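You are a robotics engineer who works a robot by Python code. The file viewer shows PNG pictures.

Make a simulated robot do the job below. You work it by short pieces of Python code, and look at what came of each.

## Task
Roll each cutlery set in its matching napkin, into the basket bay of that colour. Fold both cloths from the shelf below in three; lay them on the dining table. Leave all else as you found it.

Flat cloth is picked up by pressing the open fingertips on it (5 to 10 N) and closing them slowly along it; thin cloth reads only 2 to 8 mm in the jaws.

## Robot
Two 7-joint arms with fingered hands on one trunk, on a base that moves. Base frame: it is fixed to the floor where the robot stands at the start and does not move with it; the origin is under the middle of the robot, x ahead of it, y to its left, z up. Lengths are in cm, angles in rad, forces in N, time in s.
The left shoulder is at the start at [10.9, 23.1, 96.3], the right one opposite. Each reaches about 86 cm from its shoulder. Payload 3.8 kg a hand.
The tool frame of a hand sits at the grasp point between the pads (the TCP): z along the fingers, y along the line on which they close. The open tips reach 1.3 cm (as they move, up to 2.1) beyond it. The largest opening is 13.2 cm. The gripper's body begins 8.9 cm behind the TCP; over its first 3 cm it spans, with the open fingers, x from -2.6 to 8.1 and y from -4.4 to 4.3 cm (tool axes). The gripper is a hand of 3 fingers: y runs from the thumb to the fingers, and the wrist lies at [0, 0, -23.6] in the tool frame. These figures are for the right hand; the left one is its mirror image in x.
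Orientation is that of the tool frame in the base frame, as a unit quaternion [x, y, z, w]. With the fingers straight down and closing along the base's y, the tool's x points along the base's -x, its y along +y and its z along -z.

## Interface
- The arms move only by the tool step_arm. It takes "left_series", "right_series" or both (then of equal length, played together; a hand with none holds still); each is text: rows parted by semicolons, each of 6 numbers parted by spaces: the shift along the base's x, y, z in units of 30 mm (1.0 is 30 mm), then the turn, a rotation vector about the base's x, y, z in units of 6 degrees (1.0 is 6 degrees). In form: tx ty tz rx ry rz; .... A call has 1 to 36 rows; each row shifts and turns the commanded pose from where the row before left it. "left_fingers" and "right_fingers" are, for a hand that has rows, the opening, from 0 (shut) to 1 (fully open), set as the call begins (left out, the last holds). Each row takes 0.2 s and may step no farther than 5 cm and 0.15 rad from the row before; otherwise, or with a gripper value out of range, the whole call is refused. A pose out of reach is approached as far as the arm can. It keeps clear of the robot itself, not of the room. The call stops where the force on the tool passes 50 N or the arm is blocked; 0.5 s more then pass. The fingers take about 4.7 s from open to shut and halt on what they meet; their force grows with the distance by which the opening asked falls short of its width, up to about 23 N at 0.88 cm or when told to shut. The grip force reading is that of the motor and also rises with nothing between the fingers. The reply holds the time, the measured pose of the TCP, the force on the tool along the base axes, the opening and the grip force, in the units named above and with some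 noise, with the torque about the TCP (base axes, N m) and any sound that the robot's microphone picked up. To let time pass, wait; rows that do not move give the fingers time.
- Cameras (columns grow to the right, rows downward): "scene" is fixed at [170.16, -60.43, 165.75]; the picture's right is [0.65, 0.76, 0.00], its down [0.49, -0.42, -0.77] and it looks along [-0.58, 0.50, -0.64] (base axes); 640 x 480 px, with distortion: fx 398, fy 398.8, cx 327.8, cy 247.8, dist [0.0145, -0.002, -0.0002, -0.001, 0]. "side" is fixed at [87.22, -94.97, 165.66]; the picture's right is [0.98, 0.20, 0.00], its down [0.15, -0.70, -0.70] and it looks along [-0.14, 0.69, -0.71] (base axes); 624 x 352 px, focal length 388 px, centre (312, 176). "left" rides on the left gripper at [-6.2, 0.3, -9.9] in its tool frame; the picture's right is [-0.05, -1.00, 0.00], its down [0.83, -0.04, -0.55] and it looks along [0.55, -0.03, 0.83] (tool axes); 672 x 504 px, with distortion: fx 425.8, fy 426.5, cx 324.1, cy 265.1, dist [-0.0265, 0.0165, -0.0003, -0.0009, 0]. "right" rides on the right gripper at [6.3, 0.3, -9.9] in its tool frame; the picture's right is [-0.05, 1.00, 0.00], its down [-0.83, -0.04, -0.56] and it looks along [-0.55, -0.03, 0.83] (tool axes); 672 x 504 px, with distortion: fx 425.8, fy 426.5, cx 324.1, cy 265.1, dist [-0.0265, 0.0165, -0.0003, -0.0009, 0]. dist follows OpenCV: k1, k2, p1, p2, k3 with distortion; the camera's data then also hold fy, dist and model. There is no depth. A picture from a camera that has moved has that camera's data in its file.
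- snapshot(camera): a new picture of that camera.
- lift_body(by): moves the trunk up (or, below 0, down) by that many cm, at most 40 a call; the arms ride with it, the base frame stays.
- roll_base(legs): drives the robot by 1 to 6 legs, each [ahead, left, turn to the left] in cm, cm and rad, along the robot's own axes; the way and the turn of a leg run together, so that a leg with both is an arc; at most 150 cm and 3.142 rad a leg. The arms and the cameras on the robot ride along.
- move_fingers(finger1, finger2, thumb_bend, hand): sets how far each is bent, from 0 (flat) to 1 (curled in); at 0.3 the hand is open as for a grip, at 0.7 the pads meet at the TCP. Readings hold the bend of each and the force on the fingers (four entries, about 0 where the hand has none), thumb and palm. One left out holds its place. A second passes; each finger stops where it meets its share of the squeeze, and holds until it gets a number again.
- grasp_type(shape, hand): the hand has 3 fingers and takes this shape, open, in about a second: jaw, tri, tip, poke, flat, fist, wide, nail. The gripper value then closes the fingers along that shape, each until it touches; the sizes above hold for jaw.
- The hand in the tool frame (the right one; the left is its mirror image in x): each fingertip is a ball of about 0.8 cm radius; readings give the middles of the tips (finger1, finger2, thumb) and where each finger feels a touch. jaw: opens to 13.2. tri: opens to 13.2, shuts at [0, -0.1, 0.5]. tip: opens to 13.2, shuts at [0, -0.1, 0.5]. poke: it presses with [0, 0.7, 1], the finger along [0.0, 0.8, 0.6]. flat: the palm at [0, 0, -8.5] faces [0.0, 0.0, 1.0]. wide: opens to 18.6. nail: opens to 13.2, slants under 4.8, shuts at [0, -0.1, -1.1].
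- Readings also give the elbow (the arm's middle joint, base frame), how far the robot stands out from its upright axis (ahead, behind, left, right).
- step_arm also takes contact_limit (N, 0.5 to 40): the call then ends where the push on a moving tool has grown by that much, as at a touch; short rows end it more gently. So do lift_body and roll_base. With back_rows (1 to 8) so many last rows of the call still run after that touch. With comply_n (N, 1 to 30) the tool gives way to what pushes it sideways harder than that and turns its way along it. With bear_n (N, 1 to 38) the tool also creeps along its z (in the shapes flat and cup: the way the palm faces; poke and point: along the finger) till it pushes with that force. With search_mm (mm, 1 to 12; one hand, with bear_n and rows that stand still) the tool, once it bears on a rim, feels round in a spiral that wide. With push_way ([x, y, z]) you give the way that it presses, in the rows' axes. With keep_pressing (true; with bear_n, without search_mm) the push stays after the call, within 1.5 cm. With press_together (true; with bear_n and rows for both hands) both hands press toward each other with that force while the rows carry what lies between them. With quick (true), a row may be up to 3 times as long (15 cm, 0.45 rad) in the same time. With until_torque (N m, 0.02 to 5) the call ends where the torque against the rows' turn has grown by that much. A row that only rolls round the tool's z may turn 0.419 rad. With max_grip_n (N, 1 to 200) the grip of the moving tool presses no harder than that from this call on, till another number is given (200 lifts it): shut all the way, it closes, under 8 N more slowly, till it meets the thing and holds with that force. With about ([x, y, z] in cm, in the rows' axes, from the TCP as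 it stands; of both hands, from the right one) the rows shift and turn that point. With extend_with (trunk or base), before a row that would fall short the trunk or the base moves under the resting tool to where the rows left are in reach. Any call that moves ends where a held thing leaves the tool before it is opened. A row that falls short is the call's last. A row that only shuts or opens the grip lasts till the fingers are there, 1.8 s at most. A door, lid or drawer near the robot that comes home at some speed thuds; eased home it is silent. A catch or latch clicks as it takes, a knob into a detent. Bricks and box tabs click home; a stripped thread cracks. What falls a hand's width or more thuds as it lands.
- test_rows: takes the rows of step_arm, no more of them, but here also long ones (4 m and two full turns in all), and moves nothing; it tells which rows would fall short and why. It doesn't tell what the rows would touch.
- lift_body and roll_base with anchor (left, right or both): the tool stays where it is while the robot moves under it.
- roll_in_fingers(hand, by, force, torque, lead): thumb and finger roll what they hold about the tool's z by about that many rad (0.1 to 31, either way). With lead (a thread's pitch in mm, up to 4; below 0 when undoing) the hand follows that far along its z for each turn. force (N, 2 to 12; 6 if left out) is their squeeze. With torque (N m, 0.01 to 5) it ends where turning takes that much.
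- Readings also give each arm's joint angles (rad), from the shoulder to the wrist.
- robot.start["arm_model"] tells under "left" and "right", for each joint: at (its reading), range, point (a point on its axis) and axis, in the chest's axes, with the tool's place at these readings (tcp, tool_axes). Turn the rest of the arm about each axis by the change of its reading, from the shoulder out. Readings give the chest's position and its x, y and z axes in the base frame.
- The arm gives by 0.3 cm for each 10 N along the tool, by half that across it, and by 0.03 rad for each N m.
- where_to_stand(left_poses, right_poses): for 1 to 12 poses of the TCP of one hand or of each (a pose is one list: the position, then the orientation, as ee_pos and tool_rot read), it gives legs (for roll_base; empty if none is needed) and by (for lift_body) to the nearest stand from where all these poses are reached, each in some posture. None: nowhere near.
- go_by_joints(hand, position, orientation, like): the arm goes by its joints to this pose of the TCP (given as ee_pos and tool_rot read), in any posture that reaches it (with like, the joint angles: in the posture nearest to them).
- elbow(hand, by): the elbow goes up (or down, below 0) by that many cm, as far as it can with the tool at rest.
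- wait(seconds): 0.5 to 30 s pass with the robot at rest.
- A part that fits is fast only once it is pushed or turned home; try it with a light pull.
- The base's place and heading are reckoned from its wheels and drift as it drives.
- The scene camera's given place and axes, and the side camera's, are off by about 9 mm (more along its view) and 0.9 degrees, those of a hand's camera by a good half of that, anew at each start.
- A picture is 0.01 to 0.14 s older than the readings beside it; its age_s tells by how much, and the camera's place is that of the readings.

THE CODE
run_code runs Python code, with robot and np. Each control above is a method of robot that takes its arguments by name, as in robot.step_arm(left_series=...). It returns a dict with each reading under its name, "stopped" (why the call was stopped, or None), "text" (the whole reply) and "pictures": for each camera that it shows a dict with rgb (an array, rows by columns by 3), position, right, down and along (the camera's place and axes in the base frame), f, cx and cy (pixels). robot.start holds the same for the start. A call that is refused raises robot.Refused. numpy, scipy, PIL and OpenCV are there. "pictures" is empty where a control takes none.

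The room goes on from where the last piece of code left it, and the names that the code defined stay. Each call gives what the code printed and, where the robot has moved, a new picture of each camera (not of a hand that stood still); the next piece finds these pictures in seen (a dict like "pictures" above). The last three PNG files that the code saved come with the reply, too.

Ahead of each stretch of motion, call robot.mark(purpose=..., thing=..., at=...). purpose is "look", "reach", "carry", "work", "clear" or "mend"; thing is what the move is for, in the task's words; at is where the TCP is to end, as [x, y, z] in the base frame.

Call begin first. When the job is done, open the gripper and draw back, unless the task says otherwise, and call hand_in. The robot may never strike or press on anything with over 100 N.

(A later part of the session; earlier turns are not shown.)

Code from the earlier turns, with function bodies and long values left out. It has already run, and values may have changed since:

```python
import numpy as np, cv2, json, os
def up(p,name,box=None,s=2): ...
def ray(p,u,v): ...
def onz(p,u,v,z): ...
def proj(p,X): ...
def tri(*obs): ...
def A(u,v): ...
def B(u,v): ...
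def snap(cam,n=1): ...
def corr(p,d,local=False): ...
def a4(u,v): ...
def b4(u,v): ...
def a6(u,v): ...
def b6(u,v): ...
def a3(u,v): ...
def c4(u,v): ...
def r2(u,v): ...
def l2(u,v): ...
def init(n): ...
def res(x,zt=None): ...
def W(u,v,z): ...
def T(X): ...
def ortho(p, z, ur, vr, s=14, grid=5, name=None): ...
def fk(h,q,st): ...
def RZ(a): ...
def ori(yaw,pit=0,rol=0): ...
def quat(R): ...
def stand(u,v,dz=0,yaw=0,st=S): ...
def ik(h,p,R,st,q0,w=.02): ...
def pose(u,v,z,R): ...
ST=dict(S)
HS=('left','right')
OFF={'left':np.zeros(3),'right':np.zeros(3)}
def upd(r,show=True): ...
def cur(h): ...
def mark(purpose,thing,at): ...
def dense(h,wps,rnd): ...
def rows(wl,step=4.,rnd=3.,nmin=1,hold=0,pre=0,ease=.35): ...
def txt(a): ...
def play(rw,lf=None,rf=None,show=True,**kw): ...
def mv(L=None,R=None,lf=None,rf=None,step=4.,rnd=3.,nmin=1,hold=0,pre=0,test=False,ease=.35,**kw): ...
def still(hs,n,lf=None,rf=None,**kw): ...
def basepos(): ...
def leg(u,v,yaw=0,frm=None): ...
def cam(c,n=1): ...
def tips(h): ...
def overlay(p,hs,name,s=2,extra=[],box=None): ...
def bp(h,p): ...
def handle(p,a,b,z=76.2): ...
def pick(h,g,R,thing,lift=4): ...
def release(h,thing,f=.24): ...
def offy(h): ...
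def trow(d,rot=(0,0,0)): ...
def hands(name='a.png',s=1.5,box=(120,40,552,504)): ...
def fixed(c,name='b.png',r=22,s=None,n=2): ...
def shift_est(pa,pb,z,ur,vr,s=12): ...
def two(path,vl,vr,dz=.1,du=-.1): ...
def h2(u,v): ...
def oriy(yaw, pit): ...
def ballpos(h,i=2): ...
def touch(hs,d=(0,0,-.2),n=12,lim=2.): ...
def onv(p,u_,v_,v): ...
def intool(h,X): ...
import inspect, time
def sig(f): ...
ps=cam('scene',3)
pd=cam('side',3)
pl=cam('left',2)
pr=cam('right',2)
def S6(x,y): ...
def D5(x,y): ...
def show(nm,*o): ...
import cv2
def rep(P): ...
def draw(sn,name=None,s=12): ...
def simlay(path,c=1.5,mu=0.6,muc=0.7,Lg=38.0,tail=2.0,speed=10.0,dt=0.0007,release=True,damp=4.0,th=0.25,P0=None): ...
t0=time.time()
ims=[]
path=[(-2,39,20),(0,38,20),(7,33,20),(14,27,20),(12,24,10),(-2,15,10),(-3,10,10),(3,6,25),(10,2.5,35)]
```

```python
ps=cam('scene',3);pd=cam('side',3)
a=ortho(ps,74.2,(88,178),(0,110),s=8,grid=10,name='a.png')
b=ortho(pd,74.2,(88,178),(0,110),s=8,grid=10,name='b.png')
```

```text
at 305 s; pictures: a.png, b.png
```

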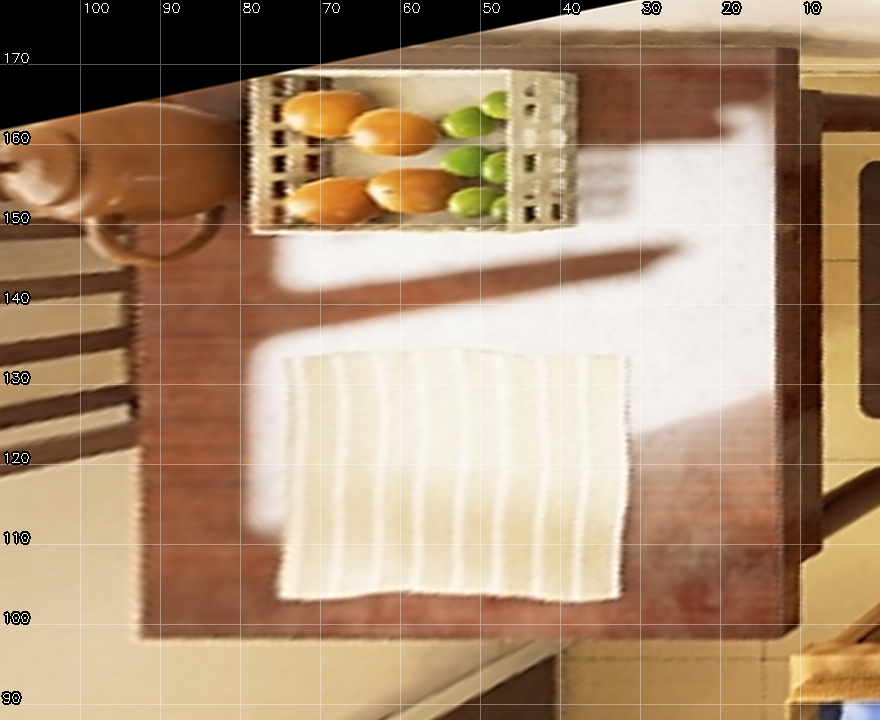

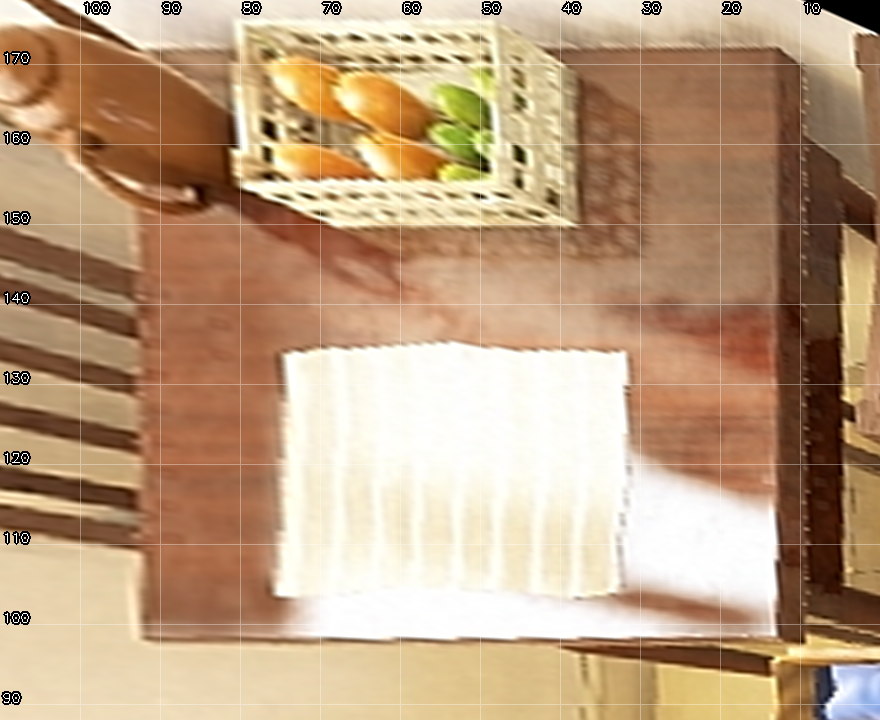

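```python
from scipy.spatial.transform import Rotation as Rot
def Mx(R): return R.as_matrix() if hasattr(R,'as_matrix') else np.array(R)
print(type(ori(0,45)))
print(np.round(Mx(ori(0,45)),2));print(np.round(Mx(oriy(-90,30)),2));print(np.round(Mx(ori(-90,30)),2))
print(cur('left'))
print(basepos())
```

```text
<class 'numpy.ndarray'>
[[ 0.11 -0.7   0.7 ]
 [-0.99 -0.08  0.08]
 [ 0.   -0.71 -0.71]]
[[-0.99 -0.1   0.06]
 [-0.11  0.86 -0.5 ]
 [ 0.   -0.5  -0.87]]
[[-0.86 -0.11  0.5 ]
 [-0.1   0.99  0.06]
 [-0.5  -0.   -0.87]]
(array([ 38.03601004,   3.52034295, 119.03      ]), array([[ 0.10903886, -0.7055263 ,  0.70024507],
       [-0.99403513, -0.07892664,  0.07526456],
       [ 0.00216686, -0.70427496, -0.709924  ]]))
(array([-13.27,  -8.43]), np.float64(-0.57))
at 305 s; pictures: none, as the robot has not moved
```

```python
def Rz(a):
    a=np.radians(a);return np.array([[np.cos(a),-np.sin(a),0],[np.sin(a),np.cos(a),0],[0,0,1]])
def tostand(wps,S,dz=0):
    B,yb=basepos();Rr=Rz(yb-S[2]);out=[]
    for p,R in wps:
        q=Rr@(np.array(p,float)-np.array([S[0],S[1],0]))+np.array([B[0],B[1],-dz])
        out.append((tuple(q),Rr@R))
    return out
ZD=74.2
ZP=[(-0.5,44,40),(0,39,35),(2,38,30),(9,33,30),(15,27.5,25),(13,24.5,20),(-1.5,15.5,15),(-2.5,10.5,15),(4,6.3,25),(11,3.5,35)]
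def zw(path,u,v0,sg,dz=0):
    # sg=+1: lay toward +v (thumb to -v)
    return [((u,v0+sg*x,ZD+z+dz),oriy(-90*sg,p)) for x,z,p in path]
import io,contextlib
def quiet(f,*a,**k):
    b=io.StringIO()
    with contextlib.redirect_stdout(b): f(*a,**k)
    return '\n'.join(l[:230] for l in b.getvalue().split('\n') if l and 'fingertips' not in l)
for S in [(74,48,-35),(74,46,-25),(76,52,-45),(72,42,-20),(76,44,-30)]:
    L=tostand(zw(ZP,127,15.7,1),S);R=tostand(zw(ZP,103,15.7,1,1.0),S)
    print(S,np.round(L[0][0]),np.round(R[0][0]),quiet(mv,L=L,R=R,step=4.9,rnd=1,test=True))
```

```text
(74, 48, -35) [ 49.  -6. 118.] [ 29. -19. 119.] 27 right hand would fall short: row 3, 4, 5, 6, 7, 8, 9, 10 (row 3: joint 1, 6 at its end (1 is at the shoulder); short by 0.8 cm and 0.087 rad; another posture of the arm reaches the last pose; with extend_with the robot looks fo
(74, 46, -25) [ 48. -15. 118.] [ 26. -24. 119.] 29 right hand would fall short: row 3, 4, 5, 6, 7, 8, 9, 10, 11 (row 3: joint 1, 6 at its end (1 is at the shoulder); short by 1.0 cm and 0.087 rad; another posture of the arm reaches the last pose; with extend_with the robot look
(76, 52, -45) [ 49.   1. 118.] [ 32. -16. 119.] 26 right hand would fall short: row 3, 4, 5, 6, 7, 8 (row 3: joint 1, 6 at its end (1 is at the shoulder); short by 0.8 cm and 0.07 rad; another posture of the arm reaches the last pose; with extend_with the robot looks for a plac
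(72, 42, -20) [ 48. -15. 118.] [ 25. -23. 119.] 29 right hand would fall short: row 3, 4, 5, 6, 7, 8, 9, 10, 11, 12 (row 3: joint 1, 6 at its end (1 is at the shoulder); short by 1.0 cm and 0.087 rad; another posture of the arm reaches the last pose; with extend_with the robot 
(76, 44, -30) [ 45.  -8. 118.] [ 24. -20. 119.] 28 right hand would fall short: row 3, 4, 5, 6, 7, 8, 9, 10, 11 (row 3: joint 1, 6 at its end (1 is at the shoulder); short by 1.0 cm and 0.07 rad; another posture of the arm reaches the last pose; with extend_with the robot looks
at 305 s; pictures: scene, side
```

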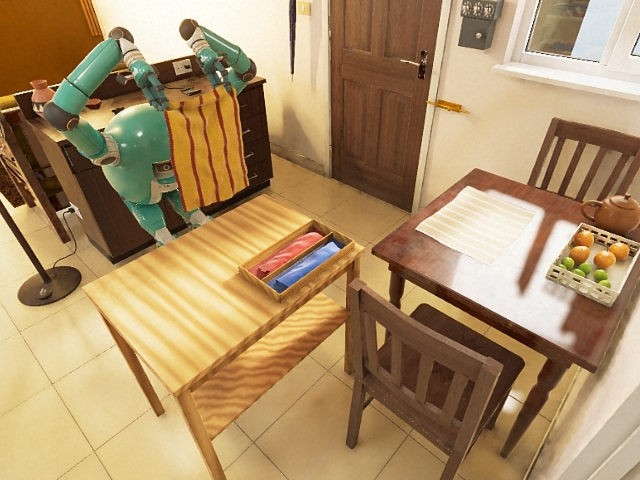

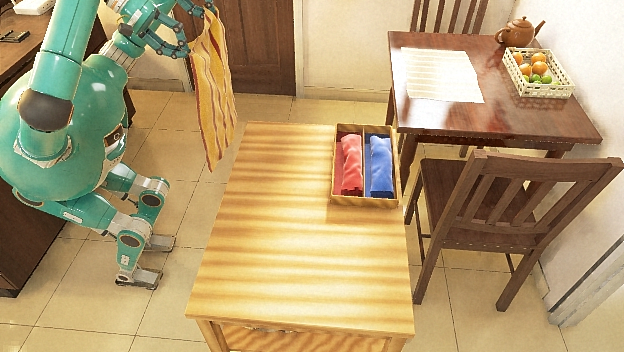

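```python
mark('carry','yellow cloth',(38,3.5,129))
r=robot.lift_body(by=10);upd(r)
print(ST['trunk travel left (down, up)'],ST['chest position'],ST['chest axes'])
for S in [(74,48,-35),(74,46,-25),(76,52,-45),(72,50,-40)]:
    L=tostand(zw(ZP,127,15.7,1),S);R=tostand(zw(ZP,103,15.7,1,1.0),S)
    print(S,np.round(L[0][0]),np.round(R[0][0]),quiet(mv,L=L,R=R,step=4.9,rnd=1,test=True))
```

```text
Traceback (most recent call last):
  File "code100", line 3, in <module>
    r=robot.lift_body(by=10);upd(r)
                             ~~~^^^
  File "code11", line 8, in upd
    if show:rep(r)
            ~~~^^^
  File "code95", line 44, in rep
    x=P[:,0];n=len(x);i1=np.argmax(x[:n*6//10]);i2=i1+np.argmin(x[i1:])
      ~^^^^^
KeyError: (slice(None, None, None), 0)
at 306 s; pictures: scene, right, left, side
```

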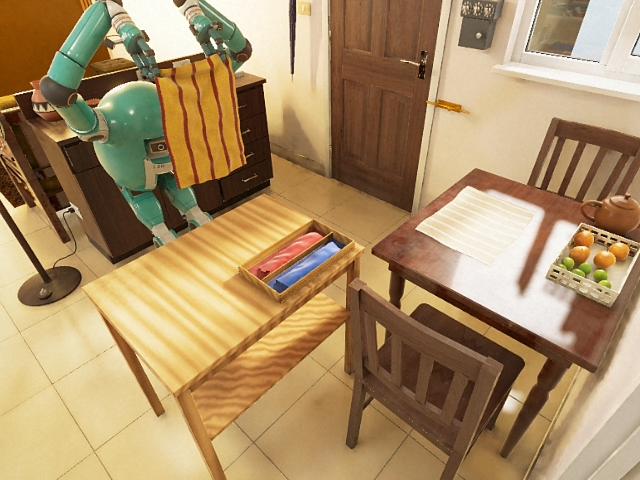

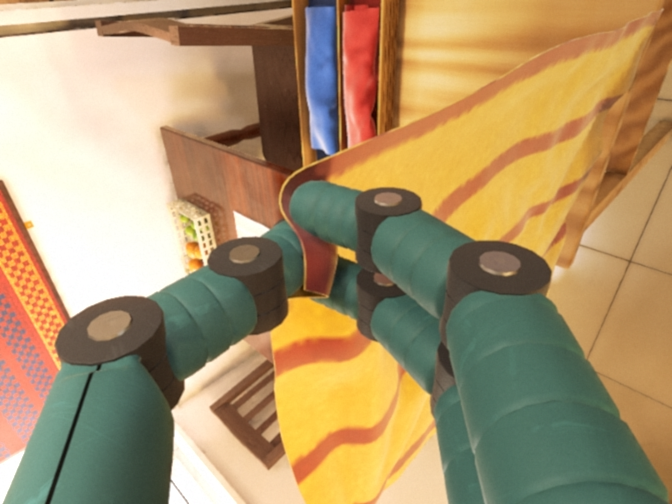

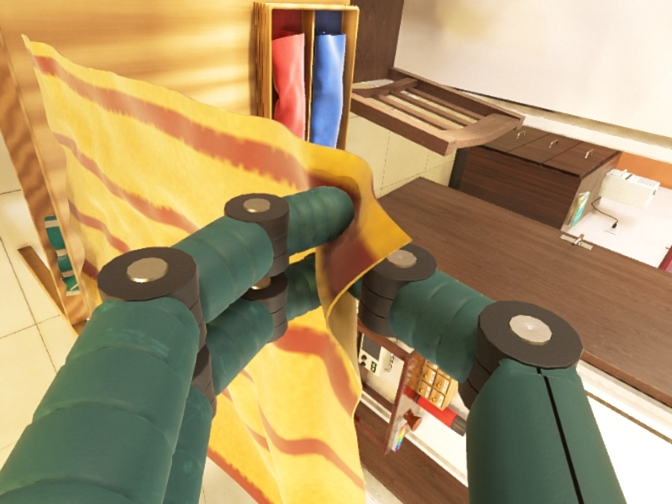

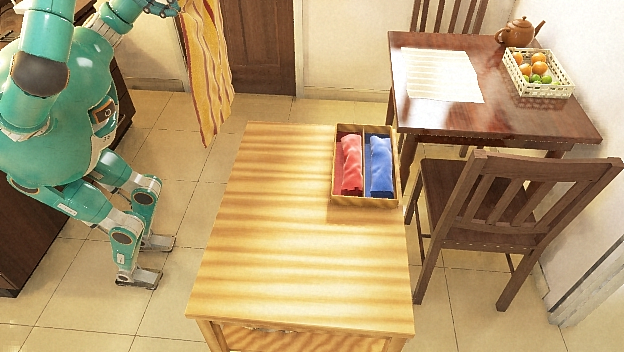

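```python
simrep=rep
def rep(r):
    print('t',r.get('t'),'stopped:',r.get('stopped'),{k:v for k,v in r.items() if k.startswith('stopped in') or 'short' in k})
    for h in HS:
        if h+'_ee_pos' in r:
            print(' ',h[0],np.round(cur(h)[0],2),'F',np.round(T(np.array(r[h+'_contact_force'],float)),1),'gap',r.get(h+'_finger_gap'),'grip',r.get(h+'_gripper_force'),'ff',r.get(h+'_finger forces'),'q',np.round(r.get(h+'_joint angles'),2))
import types
def names(co):
    s=set(co.co_names)
    for c in co.co_consts:
        if isinstance(c,types.CodeType): s|=names(c)
    return s
G=globals()
for n in ['mv','two','still','play','trow','hands','fixed','cam','ortho','up','tips','ballpos','cur','upd','leg','basepos','ik','stand','fk','bp','quat','ori','oriy','mark','tri','onz','onv','proj','T','W']:
    print(n,[(k,G[k].__code__.co_filename) if isinstance(G[k],types.FunctionType) else k for k in names(G[n].__code__) if k in G and k not in('np','robot','cv2')])
rep(r)
```

```text
mv [('rows', 'code11'), ('txt', 'code11'), ('play', 'code11')]
two [('ori', 'code7')]
still [('play', 'code11')]
play [('txt', 'code11'), ('upd', 'code11'), ('rep', 'code101')]
trow ['r_', 'RT']
hands ['HS', 'Image', ('cam', 'code11')]
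fixed [('W', 'code5'), ('proj', 'code2'), 'Image', ('cam', 'code11')]
cam [('corr', 'code4'), 'HS', 'OFF', 'RT', 'CAL', ('snap', 'code3')]
ortho [('T', 'code5'), ('proj', 'code2'), 'Image', 'RT']
up ['Image']
tips ['ST', 'RT', ('cur', 'code11')]
ballpos [('T', 'code5'), ('tips', 'code14')]
cur ['ST', 'OFF', 'Rot', ('T', 'code5')]
upd ['ST', ('rep', 'code101'), 'PIC']
leg ['ST', ('W', 'code5'), 'Rot', 'TH']
basepos ['ST', ('T', 'code5'), 'TH']
stand [('W', 'code5'), ('RZ', 'code7'), 'RT', ('T', 'code5')]
fk ['AM', 'Rot', ('T', 'code5')]
bp ['OFF', 'RT']
quat ['Rot']
ori ['RT', 'Rot']
oriy ['RT', ('T', 'code5'), ('RZ', 'code7'), ('ori', 'code7')]
mark [('W', 'code5'), ('mark', 'code11')]
tri [('ray', 'code2')]
onz [('ray', 'code2')]
onv [('T', 'code5'), ('ray', 'code2')]
proj []
T ['RT', ('T', 'code5')]
W ['RT']
t 306.3 stopped: None {}
  l [ 38.12   3.42 128.92] F [-0.   0.6 -0.4] gap 0.0 grip 22.9 ff [0.0, 0.0, 0.1, 0.0, 0.0, 0.0] q [ 2.66  0.99 -0.92  1.54 -1.72  2.    1.07]
  r [ 38.01 -20.52 129.98] F [-1.3 -1.   0.9] gap 0.0 grip 22.8 ff [0.0, 0.2, 0.1, 0.1, 0.0, 0.0] q [ 2.69  1.   -0.94  1.5  -1.71  2.    1.02]
at 306 s; pictures: none, as the robot has not moved
```

```python
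print(ST['trunk travel left (down, up)'],ST['chest position'],ST['chest axes'],ST['stands out'])
for S in [(74,48,-35),(74,46,-25),(76,52,-45),(72,50,-40)]:
    L=tostand(zw(ZP,127,15.7,1),S);R=tostand(zw(ZP,103,15.7,1,1.0),S)
    print(S,np.round(L[0][0]),np.round(R[0][0]),quiet(mv,L=L,R=R,step=4.9,rnd=1,test=True))
```

```text
[-34.5, 13.7] [-7.51, -9.37, 104.31] [[0.865, 0.0915, -0.4934], [-0.1051, 0.9945, 0.0001], [0.4907, 0.0518, 0.8698]] [53.0, 28.0, 42.0, 42.0]
(74, 48, -35) [ 49.  -6. 118.] [ 29. -19. 119.] 27 right hand would fall short: row 6, 7, 8, 9, 10 (row 6: joint 1, 6 at its end (1 is at the shoulder); short by 0.4 cm and 0.035 rad; another posture of the arm reaches the last pose; with extend_with the robot looks for a place
(74, 46, -25) [ 48. -15. 118.] [ 26. -24. 119.] 29 right hand would fall short: row 6, 7, 8, 9, 10, 11 (row 6: joint 1, 6 at its end (1 is at the shoulder); short by 1.0 cm and 0.07 rad; another posture of the arm reaches the last pose; with extend_with the robot looks for a pl
(76, 52, -45) [ 49.   1. 118.] [ 32. -16. 119.] 26 right hand would fall short: row 7, 8 (row 7: joint 1, 6 at its end (1 is at the shoulder); short by 0.4 cm and 0.035 rad; another posture of the arm reaches the last pose; with extend_with the robot looks for a place from whic
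(72, 50, -40) [ 51.  -0. 118.] [ 33. -16. 119.] 26 right hand would fall short: row 7, 8, 9 (row 7: joint 1, 6 at its end (1 is at the shoulder); short by 0.5 cm and 0.035 rad; another posture of the arm reaches the last pose; with extend_with the robot looks for a place from w
at 307 s; pictures: scene, side
```

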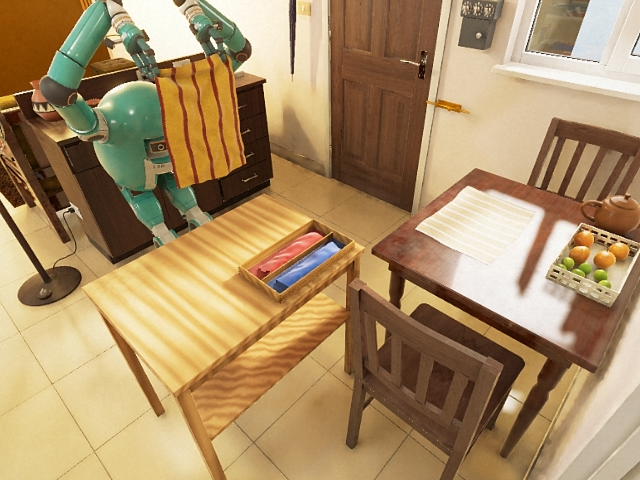

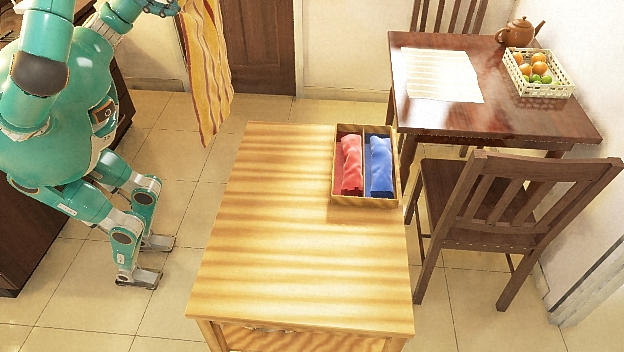

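```python
ZP=[(-0.5,44,56),(0,39,52),(2,38,50),(9,33,42),(15,27.5,32),(13,24.5,28),(-1.5,15.5,20),(-2.5,10.5,20),(4,6.3,30),(11,3.5,40)]
for S in [(74,48,-35),(75,52,-42),(72,50,-40),(74,54,-48)]:
    L=tostand(zw(ZP,127,15.7,1),S);R=tostand(zw(ZP,103,15.7,1,1.0),S)
    print(S,np.round(L[0][0]),np.round(R[0][0]),quiet(mv,L=L,R=R,step=4.9,rnd=1,test=True))
```

```text
(74, 48, -35) [ 49.  -6. 118.] [ 29. -19. 119.] 27 right hand would fall short: row 6, 7, 8, 9, 10 (row 6: joint 1, 6 at its end (1 is at the shoulder); short by 0.7 cm and 0.052 rad; another posture of the arm reaches the last pose; with extend_with the robot looks for a place
(75, 52, -42) [ 50.  -2. 118.] [ 32. -17. 119.] 26 right hand would fall short: row 7, 8, 9 (row 7: joint 1, 6 at its end (1 is at the shoulder); short by 1.5 cm and 0.105 rad; another posture of the arm reaches the last pose; with extend_with the robot looks for a place from w
(72, 50, -40) [ 51.  -0. 118.] [ 33. -16. 119.] 26 right hand would fall short: row 7, 8, 9 (row 7: joint 1, 6 at its end (1 is at the shoulder); short by 1.5 cm and 0.105 rad; another posture of the arm reaches the last pose; with extend_with the robot looks for a place from w
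(74, 54, -48) [ 51.   4. 118.] [ 35. -13. 119.] 25 right hand would fall short: row 8 (row 8: joint 1, 6 at its end (1 is at the shoulder); short by 2.1 cm and 0.122 rad; another posture of the arm reaches the last pose; with extend_with the robot looks for a place from which t
at 307 s; pictures: scene, side
```

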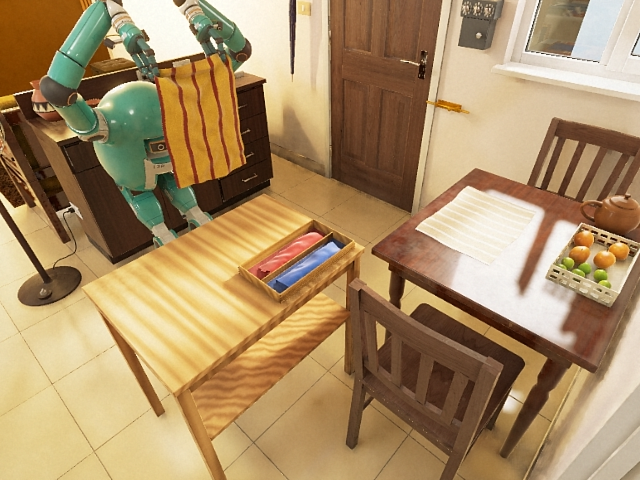

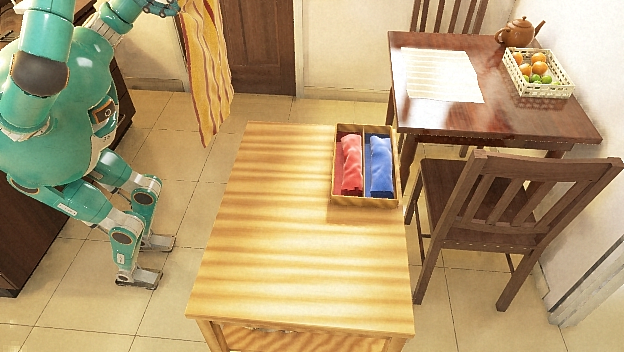

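```python
for pt in (25,12):
  ZP=[(-0.5,42,pt),(0,39,pt),(2,38,pt),(9,33,pt),(15,27.5,pt),(13,24.5,pt),(-1.5,15.5,12),(-2.5,10.5,15),(4,6.3,28),(11,3.5,38)]
  for S in [(74,48,-35),(75,52,-42),(72,50,-40),(74,54,-48)]:
    L=tostand(zw(ZP,127,15.7,1),S);R=tostand(zw(ZP,103,15.7,1,1.0),S)
    print(pt,S,quiet(mv,L=L,R=R,step=4.9,rnd=1,test=True))
```

```text
25 (74, 48, -35) 27 right hand would fall short: row 9 (row 9: joint 1, 6 at its end (1 is at the shoulder); short by 1.9 cm and 0.122 rad; another posture of the arm reaches the last pose; with extend_with the robot looks for a place from which t
25 (75, 52, -42) 26 every row is in reach
25 (72, 50, -40) 26 every row is in reach
25 (74, 54, -48) 25 every row is in reach
12 (74, 48, -35) 28 left hand would fall short: row 11 (row 11: the arm is stretched; short by 0.3 cm and 0.017 rad; another posture of the arm reaches the last pose; with extend_with the robot looks for a place from which the rows are in reach)
12 (75, 52, -42) 27 every row is in reach
12 (72, 50, -40) 27 every row is in reach
12 (74, 54, -48) 26 every row is in reach
at 307 s; pictures: scene, side
```

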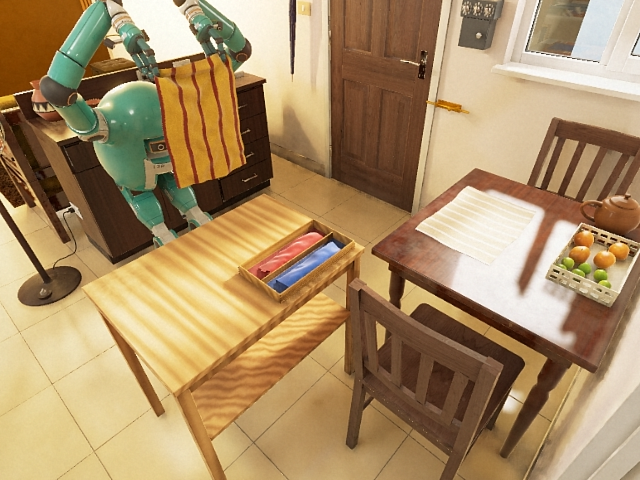

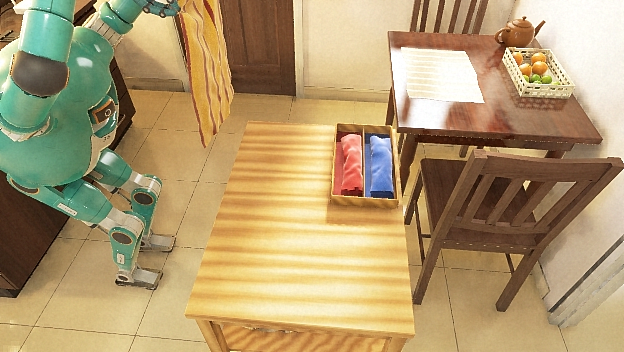

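```python
print(ST['robot x, y, heading'])
print(leg(74,52,-43))
def arc(S0,S1):
    th=np.radians(S1[2]-S0[2]);d=Rz(-S0[2]-np.degrees(th)/2)[:2,:2]@(np.array(S1[:2])-np.array(S0[:2]))
    if abs(th)>1e-6:d=d*(th/2)/np.sin(th/2)
    return [round(float(d[0]),1),round(float(d[1]),1),round(float(th),3)]
B,yb=basepos();S0=(B[0],B[1],yb)
print(arc(S0,(74,52,-43)))
def trace(S0,legs):
    S=np.array(S0,float);out=[]
    for a,l,t in legs:
        for i in range(100):
            S[2]+=np.degrees(t)/200;S[:2]+=Rz(S[2])[:2,:2]@np.array([a,l])/100;S[2]+=np.degrees(t)/200
            if i%20==19: out.append(np.round(S,0).tolist())
    return out
legs=[arc(S0,(14,42,-0.6)),arc((14,42,-0.6),(74,52,-43))]
print(legs,trace(S0,legs))
```

```text
[-12.23, -9.87, 0.103]
[59.96761143487333, 90.5537044993223, -0.740570179251739]
[60.0, 90.6, -0.741]
[[26.7, 50.7, -0.001], [53.2, 32.3, -0.74]] [[-8.0, 2.0, -1.0], [-2.0, 12.0, -1.0], [3.0, 22.0, -1.0], [9.0, 32.0, -1.0], [14.0, 42.0, -1.0], [25.0, 48.0, -9.0], [37.0, 51.0, -18.0], [49.0, 53.0, -26.0], [62.0, 54.0, -35.0], [74.0, 52.0, -43.0]]
at 307 s; pictures: none, as the robot has not moved
```

```python
mark('carry','yellow cloth',(119,26,129))
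r=robot.roll_base(legs=legs);upd(r)
print(basepos())
ps=cam('scene',2);pd=cam('side',2);pl=cam('left');pr=cam('right')
a=ortho(pl,74.2,(88,150),(0,100),s=8,grid=10,name='a.png')
b=ortho(pr,74.2,(88,150),(0,100),s=8,grid=10,name='b.png')
```

```text
t 315.9 stopped: None {}
  l [121.54  27.38 129.02] F [0.  0.1 0.1] gap 0.0 grip 22.7 ff [0.0, 0.1, 0.0, 0.0, 0.1, 0.1] q [ 2.67  0.98 -0.93  1.53 -1.71  2.01  1.06]
  r [105.51   9.54 130.06] F [-1.   0.1  1.2] gap 0.0 grip 23.0 ff [0.1, 0.0, 0.0, 0.0, 0.0, 0.1] q [ 2.69  1.   -0.94  1.49 -1.7   2.01  1.01]
(array([75.84, 52.34]), np.float64(-41.99))
at 317 s; pictures: scene, right, left, side, a.png, b.png
```

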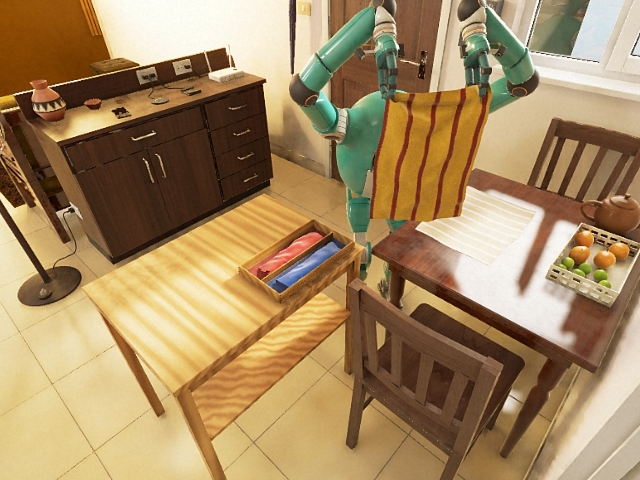

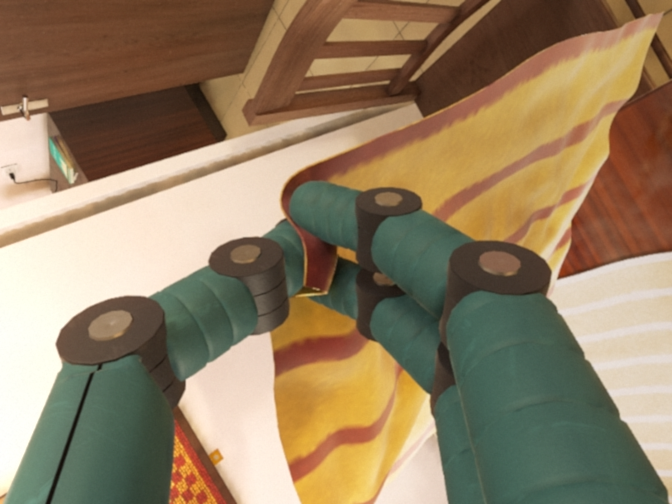

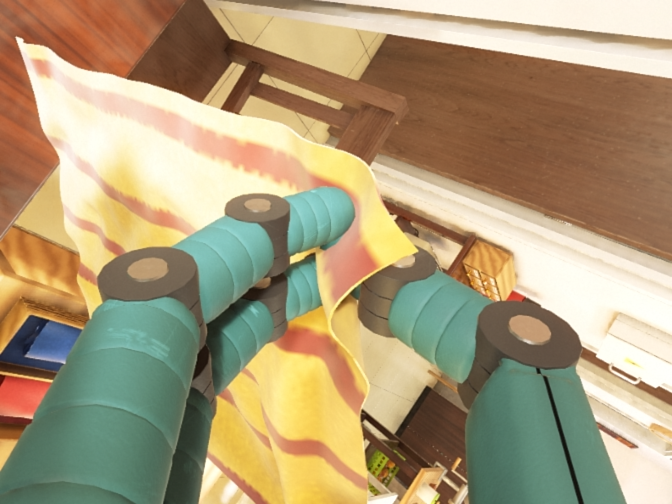

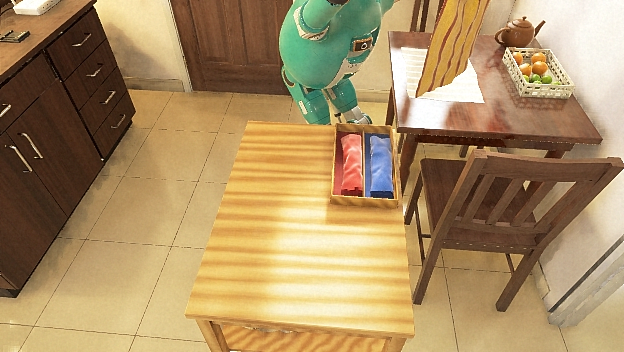

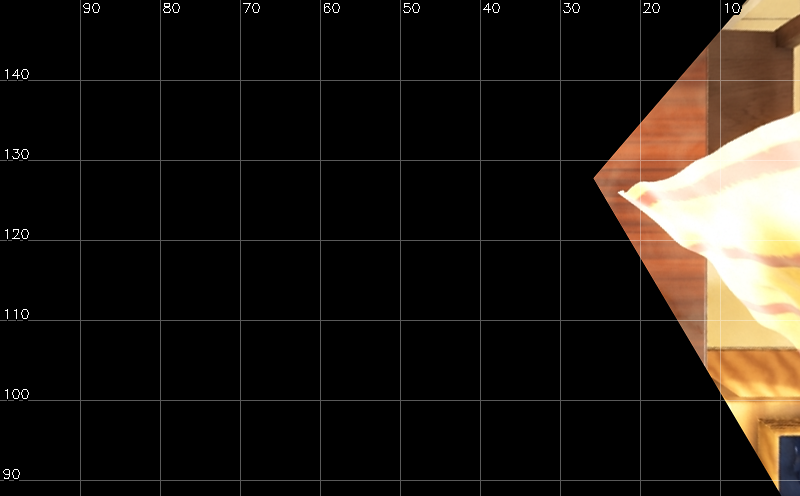

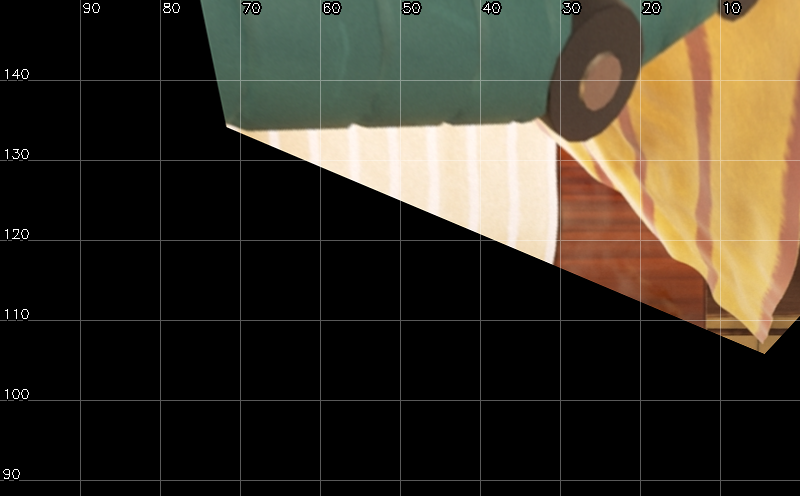

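```python
mark('carry','yellow cloth',(128,14.5,ZD+43))
L=[((128,14.3,ZD+43),oriy(-90,22))];R=[((104,14.3,ZD+43.7),oriy(-90,22))]
print(quiet(mv,L=L,R=R,step=3,test=True))
```

```text
14 every row is in reach
at 318 s; pictures: scene, side
```

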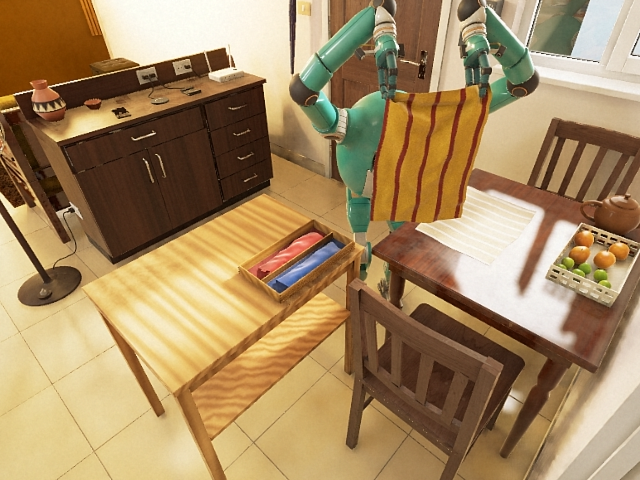

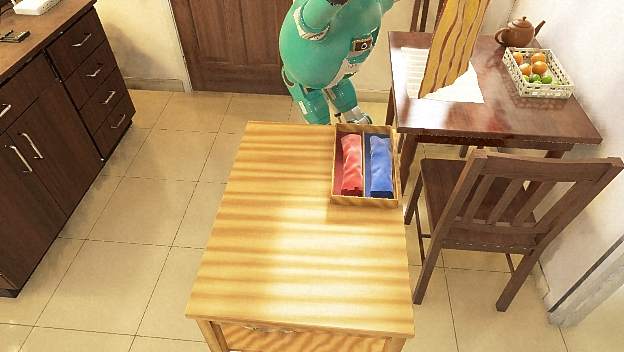

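```python
def pairpath(c0,a0,p0,c1,a1,p1,wd,dzr,n=4,wd1=None):
    # centre, thumb yaw, pitch -> waypoints for both hands (left is 90 deg left of the thumb direction)
    Lw=[];Rw=[]
    for i in range(1,n+1):
        t=i/n;c=np.array(c0)*(1-t)+np.array(c1)*t;a=a0*(1-t)+a1*t;p=p0*(1-t)+p1*t
        w_=wd if wd1 is None else wd*(1-t)+wd1*t
        d=Rz(a)@np.array([0,w_/2,0])
        Lw.append((tuple(c+d-[0,0,dzr/2]),oriy(a,p)));Rw.append((tuple(c-d+[0,0,dzr/2]),oriy(a,p)))
    return Lw,Rw
c0=(cur('left')[0]+cur('right')[0])/2
L,R=pairpath(c0,-42,45,(116,14.3,ZD+43.4),-90,22,24.0,0.7)
r=mv(L=L,R=R,step=3,rnd=1)
ps=cam('scene',2);pd=cam('side',2);pl=cam('left');pr=cam('right')
a=ortho(pl,74.2,(85,150),(0,60),s=10,grid=5,name='a.png')
b=ortho(pr,74.2,(85,150),(0,60),s=10,grid=5,name='b.png')
```

```text
Traceback (most recent call last):
  File "code108", line 13, in <module>
    r=mv(L=L,R=R,step=3,rnd=1)
  File "code11", line 55, in mv
    return play(rw,lf,rf,**kw)
  File "code11", line 49, in play
    if show or r['stopped']:rep(r,list(rw))
                            ~~~^^^^^^^^^^^^
TypeError: rep() takes 1 positional argument but 2 were given
at 322 s; pictures: scene, right, left, side
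```

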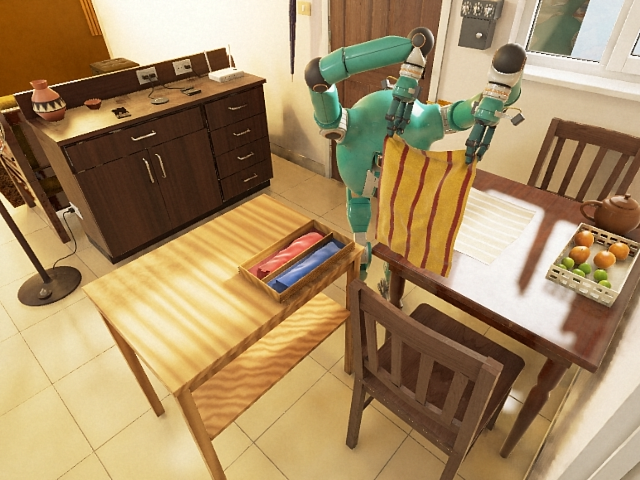

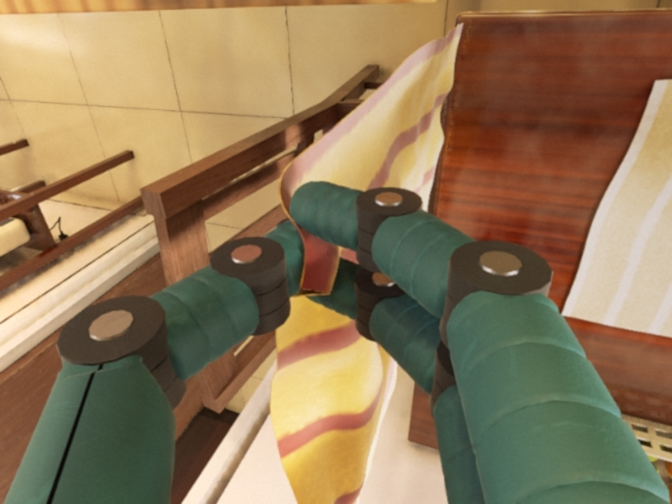

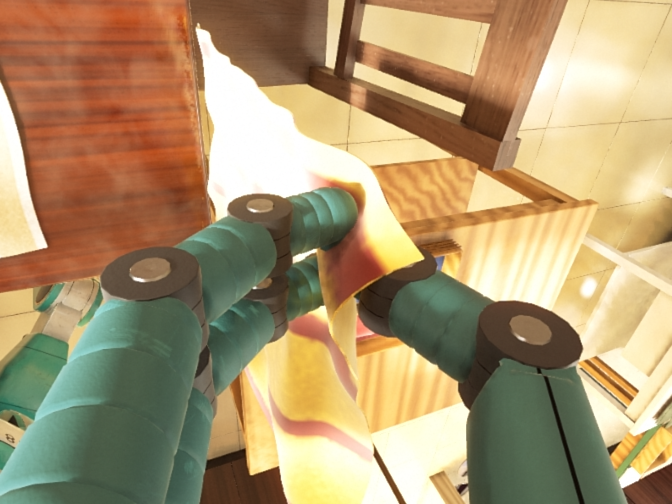

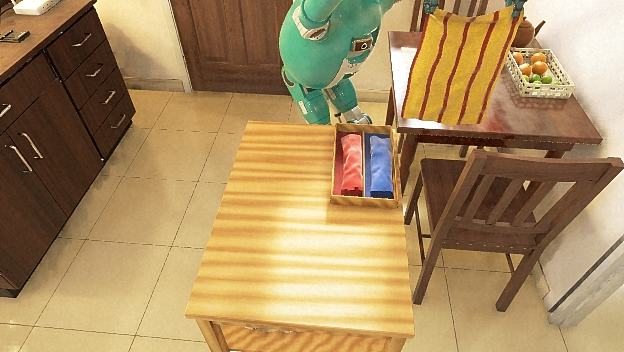

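```python
def rep(r,hs=None):
    print('t',r.get('t'),'stopped:',r.get('stopped'),{k:v for k,v in r.items() if k.startswith('stopped in') or 'short' in k})
    for h in (hs or HS):
        if h+'_ee_pos' in r:
            print(' ',h[0],np.round(cur(h)[0],2),'F',np.round(T(np.array(r[h+'_contact_force'],float)),1),'gap',r.get(h+'_finger_gap'),'grip',r.get(h+'_gripper_force'),'ff',r.get(h+'_finger forces'),'q',np.round(r.get(h+'_joint angles'),2))
print(ST['t'],cur('left')[0],cur('right')[0],ST['left_joint angles'],ST['right_joint angles'],OFF)
ps=cam('scene',2);pd=cam('side',2);pl=cam('left');pr=cam('right')
a=ortho(pl,74.2,(85,150),(0,60),s=10,grid=5,name='a.png')
b=ortho(pr,74.2,(85,150),(0,60),s=10,grid=5,name='b.png')
fixed((116,15,95),'c.png',32)
```

```text
321.9 [127.95751454  14.33673455 117.3       ] [103.95517136  14.34138591 117.92      ] [2.534, 0.641, -1.025, 0.593, -1.529, 1.826, -0.215] [2.887, 0.873, -1.545, 1.429, -1.161, 2.012, 1.944] {'left': array([ 0.45, -0.85,  0.  ]), 'right': array([ 0.45, -0.85,  0.  ])}
at 323 s; pictures: a.png, b.png, c.png
```

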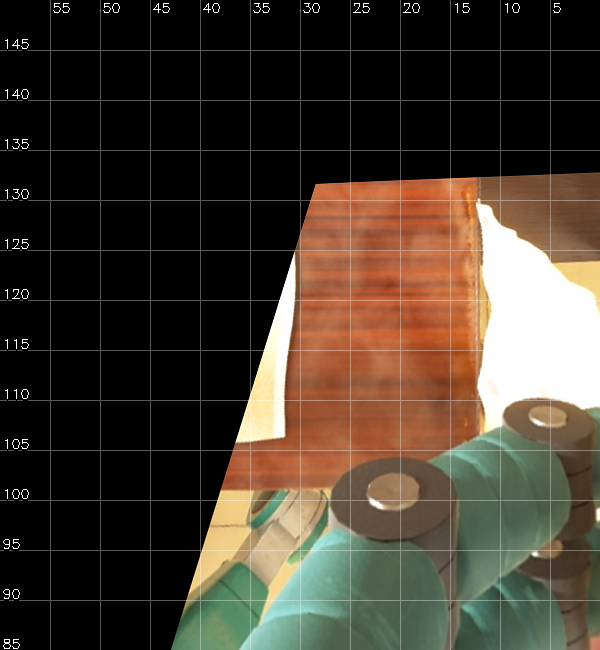

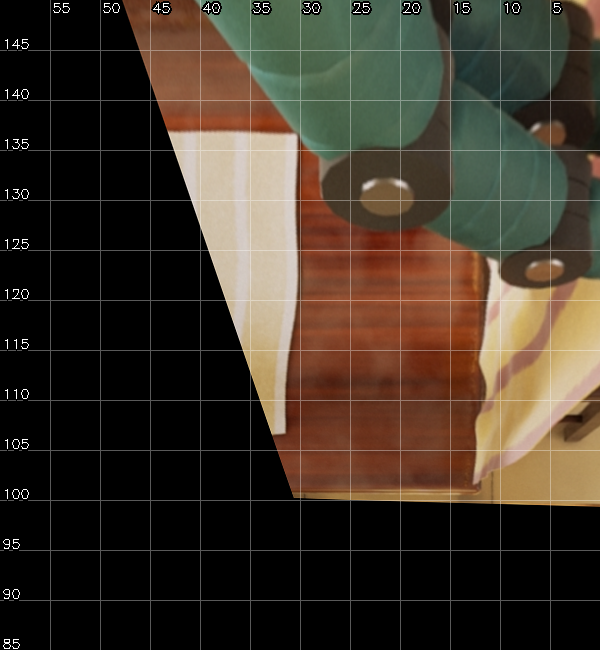

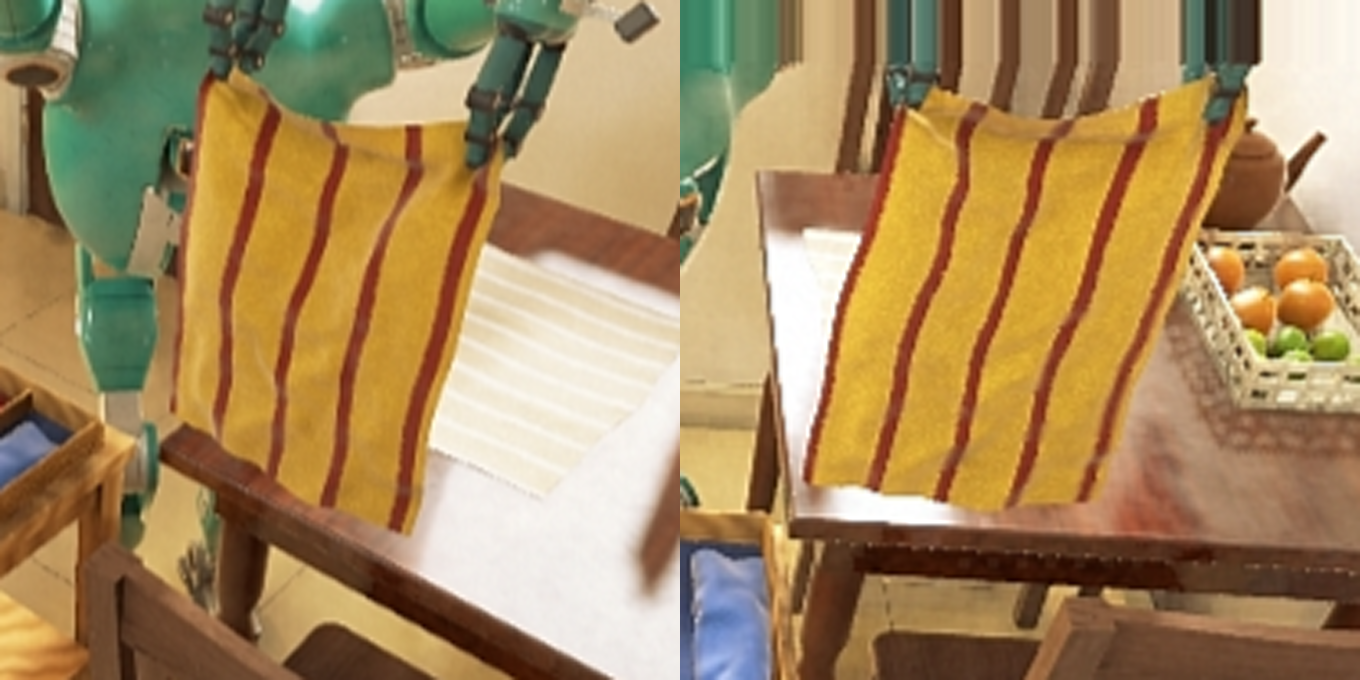

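```python
p_old=cur('left')[0].copy()
for h in HS: OFF[h]=OFF[h]+np.array([-2.9,1.1,0])
print(cur('left')[0]-p_old)
if (cur('left')[0]-p_old)[0]>0:
    for h in HS: OFF[h]=OFF[h]-2*np.array([-2.9,1.1,0])
print(cur('left')[0],cur('right')[0],OFF)
pl=cam('left');pr=cam('right')
b=ortho(pr,74.2,(85,150),(0,60),s=10,grid=5,name='c.png')
up(ps,'a.png',(365,120,490,290),5)
up(pd,'b.png',(390,0,540,140),6)
```

```text
[ 2.9 -1.1  0. ]
[125.05751454  15.43673455 117.3       ] [101.05517136  15.44138591 117.92      ] {'left': array([ 3.35, -1.95,  0.  ]), 'right': array([ 3.35, -1.95,  0.  ])}
at 323 s; pictures: c.png, a.png, b.png
```

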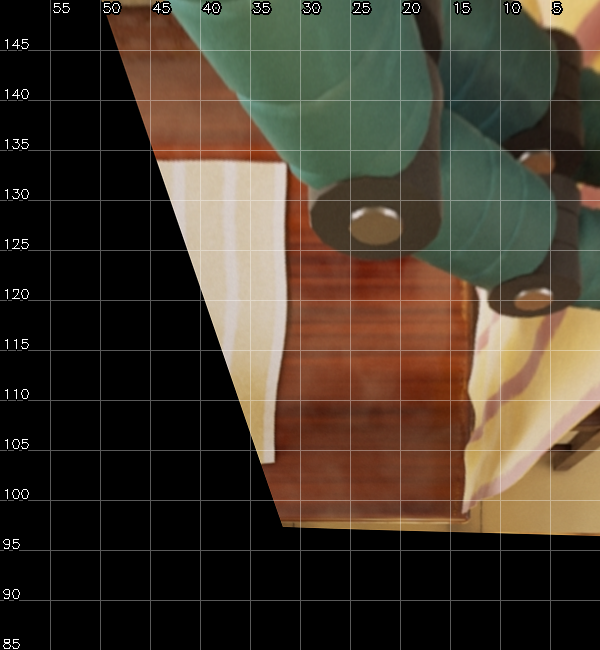

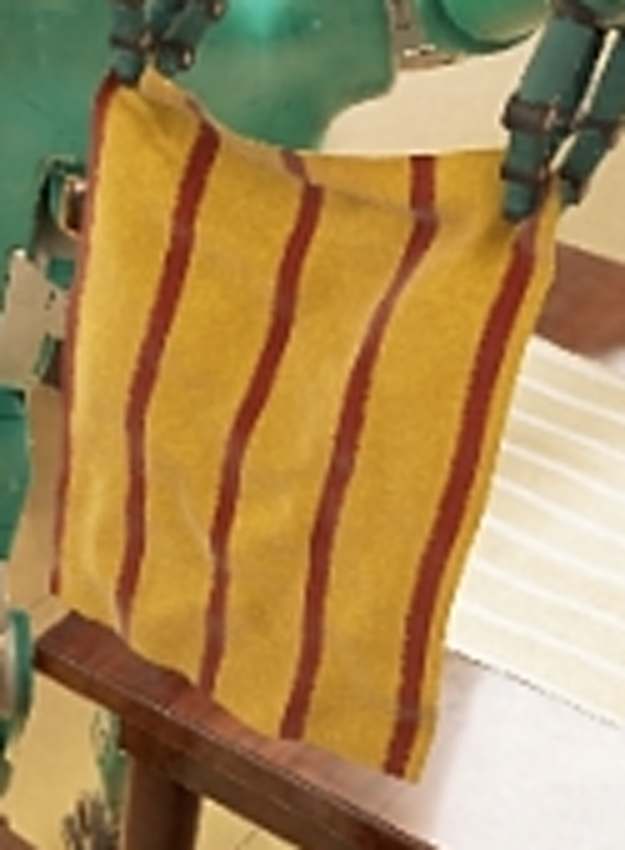

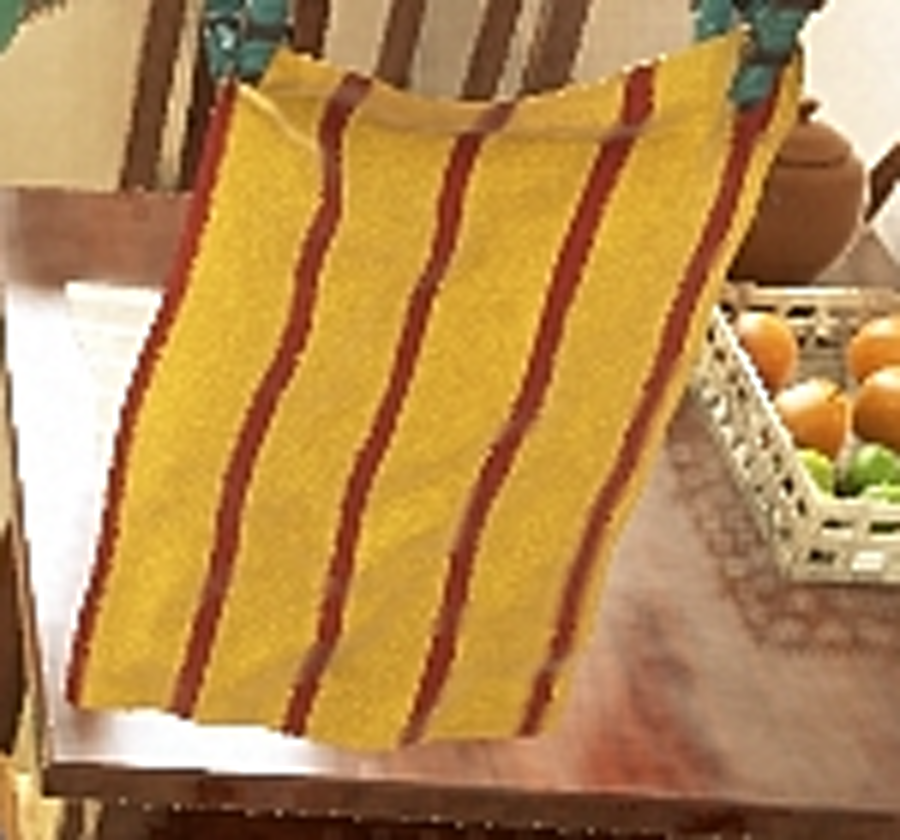

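```python
def SS(x,y,b=(365,120),s=5): return (ps,b[0]+x/s-0.5,b[1]+y/s-0.5)
def DD(x,y,b=(390,0),s=6): return (pd,b[0]+x/s-0.5,b[1]+y/s-0.5)
for nm,a_,b_ in [('near',(52,592),(68,707)),('s2',(125,636),(183,716)),('s3',(205,695),(295,735)),('s4',(290,738),(412,746)),('far',(418,785),(550,738)),
                 ('t2',(190,97),(357,73)),('t3',(290,150),(510,100)),('t4',(422,155),(642,66))]:
    print(nm,tri(SS(*a_),DD(*b_)))
```

```text
near (array([96.6, 24.4, 78.3]), [0.14, 0.14])
s2 (array([103.5,  24.4,  78.6]), [0.06, 0.06])
s3 (array([110.4,  24.9,  77.7]), [0.12, 0.12])
s4 (array([117.2,  25.2,  78. ]), [0.09, 0.09])
far (array([125.4,  27.5,  78.1]), [0.1, 0.1])
t2 (array([104. ,  24.1, 117.9]), [0.03, 0.03])
t3 (array([111.3,  23.9, 117.4]), [0.05, 0.05])
t4 (array([117.4,  26.8, 118.4]), [0.03, 0.03])
at 323 s; pictures: none, as the robot has not moved
```

```python
def trit(*o):
    X,e=tri(*o);return np.round(T(X),1),e
for nm,a_,b_ in [('near',(52,592),(68,707)),('s2',(125,636),(183,716)),('s3',(205,695),(295,735)),('s4',(290,738),(412,746)),('far',(418,785),(550,738)),
                 ('t2',(190,97),(357,73)),('t3',(290,150),(510,100)),('t4',(422,155),(642,66)),('Lthumb',(517,202),(750,92)),('Rthumb',(127,72),(225,68))]:
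    print(nm,trit(SS(*a_),DD(*b_)))
print(ballpos('left',2),ballpos('right',2))
print(trit((pr,463,23),DD(68,707)),trit((pr,463,23),SS(52,592)))
print(trit((pl,197,25),DD(550,738)),trit((pl,197,25),SS(418,785)))
```

```text
near (array([98.7, 13.4, 78.3]), [0.14, 0.14])
s2 (array([105.6,  12.6,  78.6]), [0.06, 0.06])
s3 (array([112.5,  12.3,  77.7]), [0.12, 0.12])
s4 (array([119.3,  11.8,  78. ]), [0.09, 0.09])
far (array([127.7,  13.2,  78.1]), [0.1, 0.1])
t2 (array([106.1,  12.2, 117.9]), [0.03, 0.03])
t3 (array([113.3,  11.2, 117.4]), [0.05, 0.05])
t4 (array([119.7,  13.4, 118.4]), [0.03, 0.03])
Lthumb (array([125.2,  13.6, 117.4]), [0.13, 0.13])
Rthumb (array([100.2,  14.6, 116.9]), [0.02, 0.02])
[125.09909478  14.697708   117.28547982] [101.05473953  14.80206207 117.83476595]
(array([98.8, 14.3, 77.5]), [0.13, 0.13]) (array([98.4, 14.2, 77.8]), [0.23, 0.23])
(array([127.6,  13. ,  78.2]), [0.11, 0.11]) (array([127.6,  13.1,  78.4]), [0.15, 0.15])
at 323 s; pictures: none, as the robot has not moved
```

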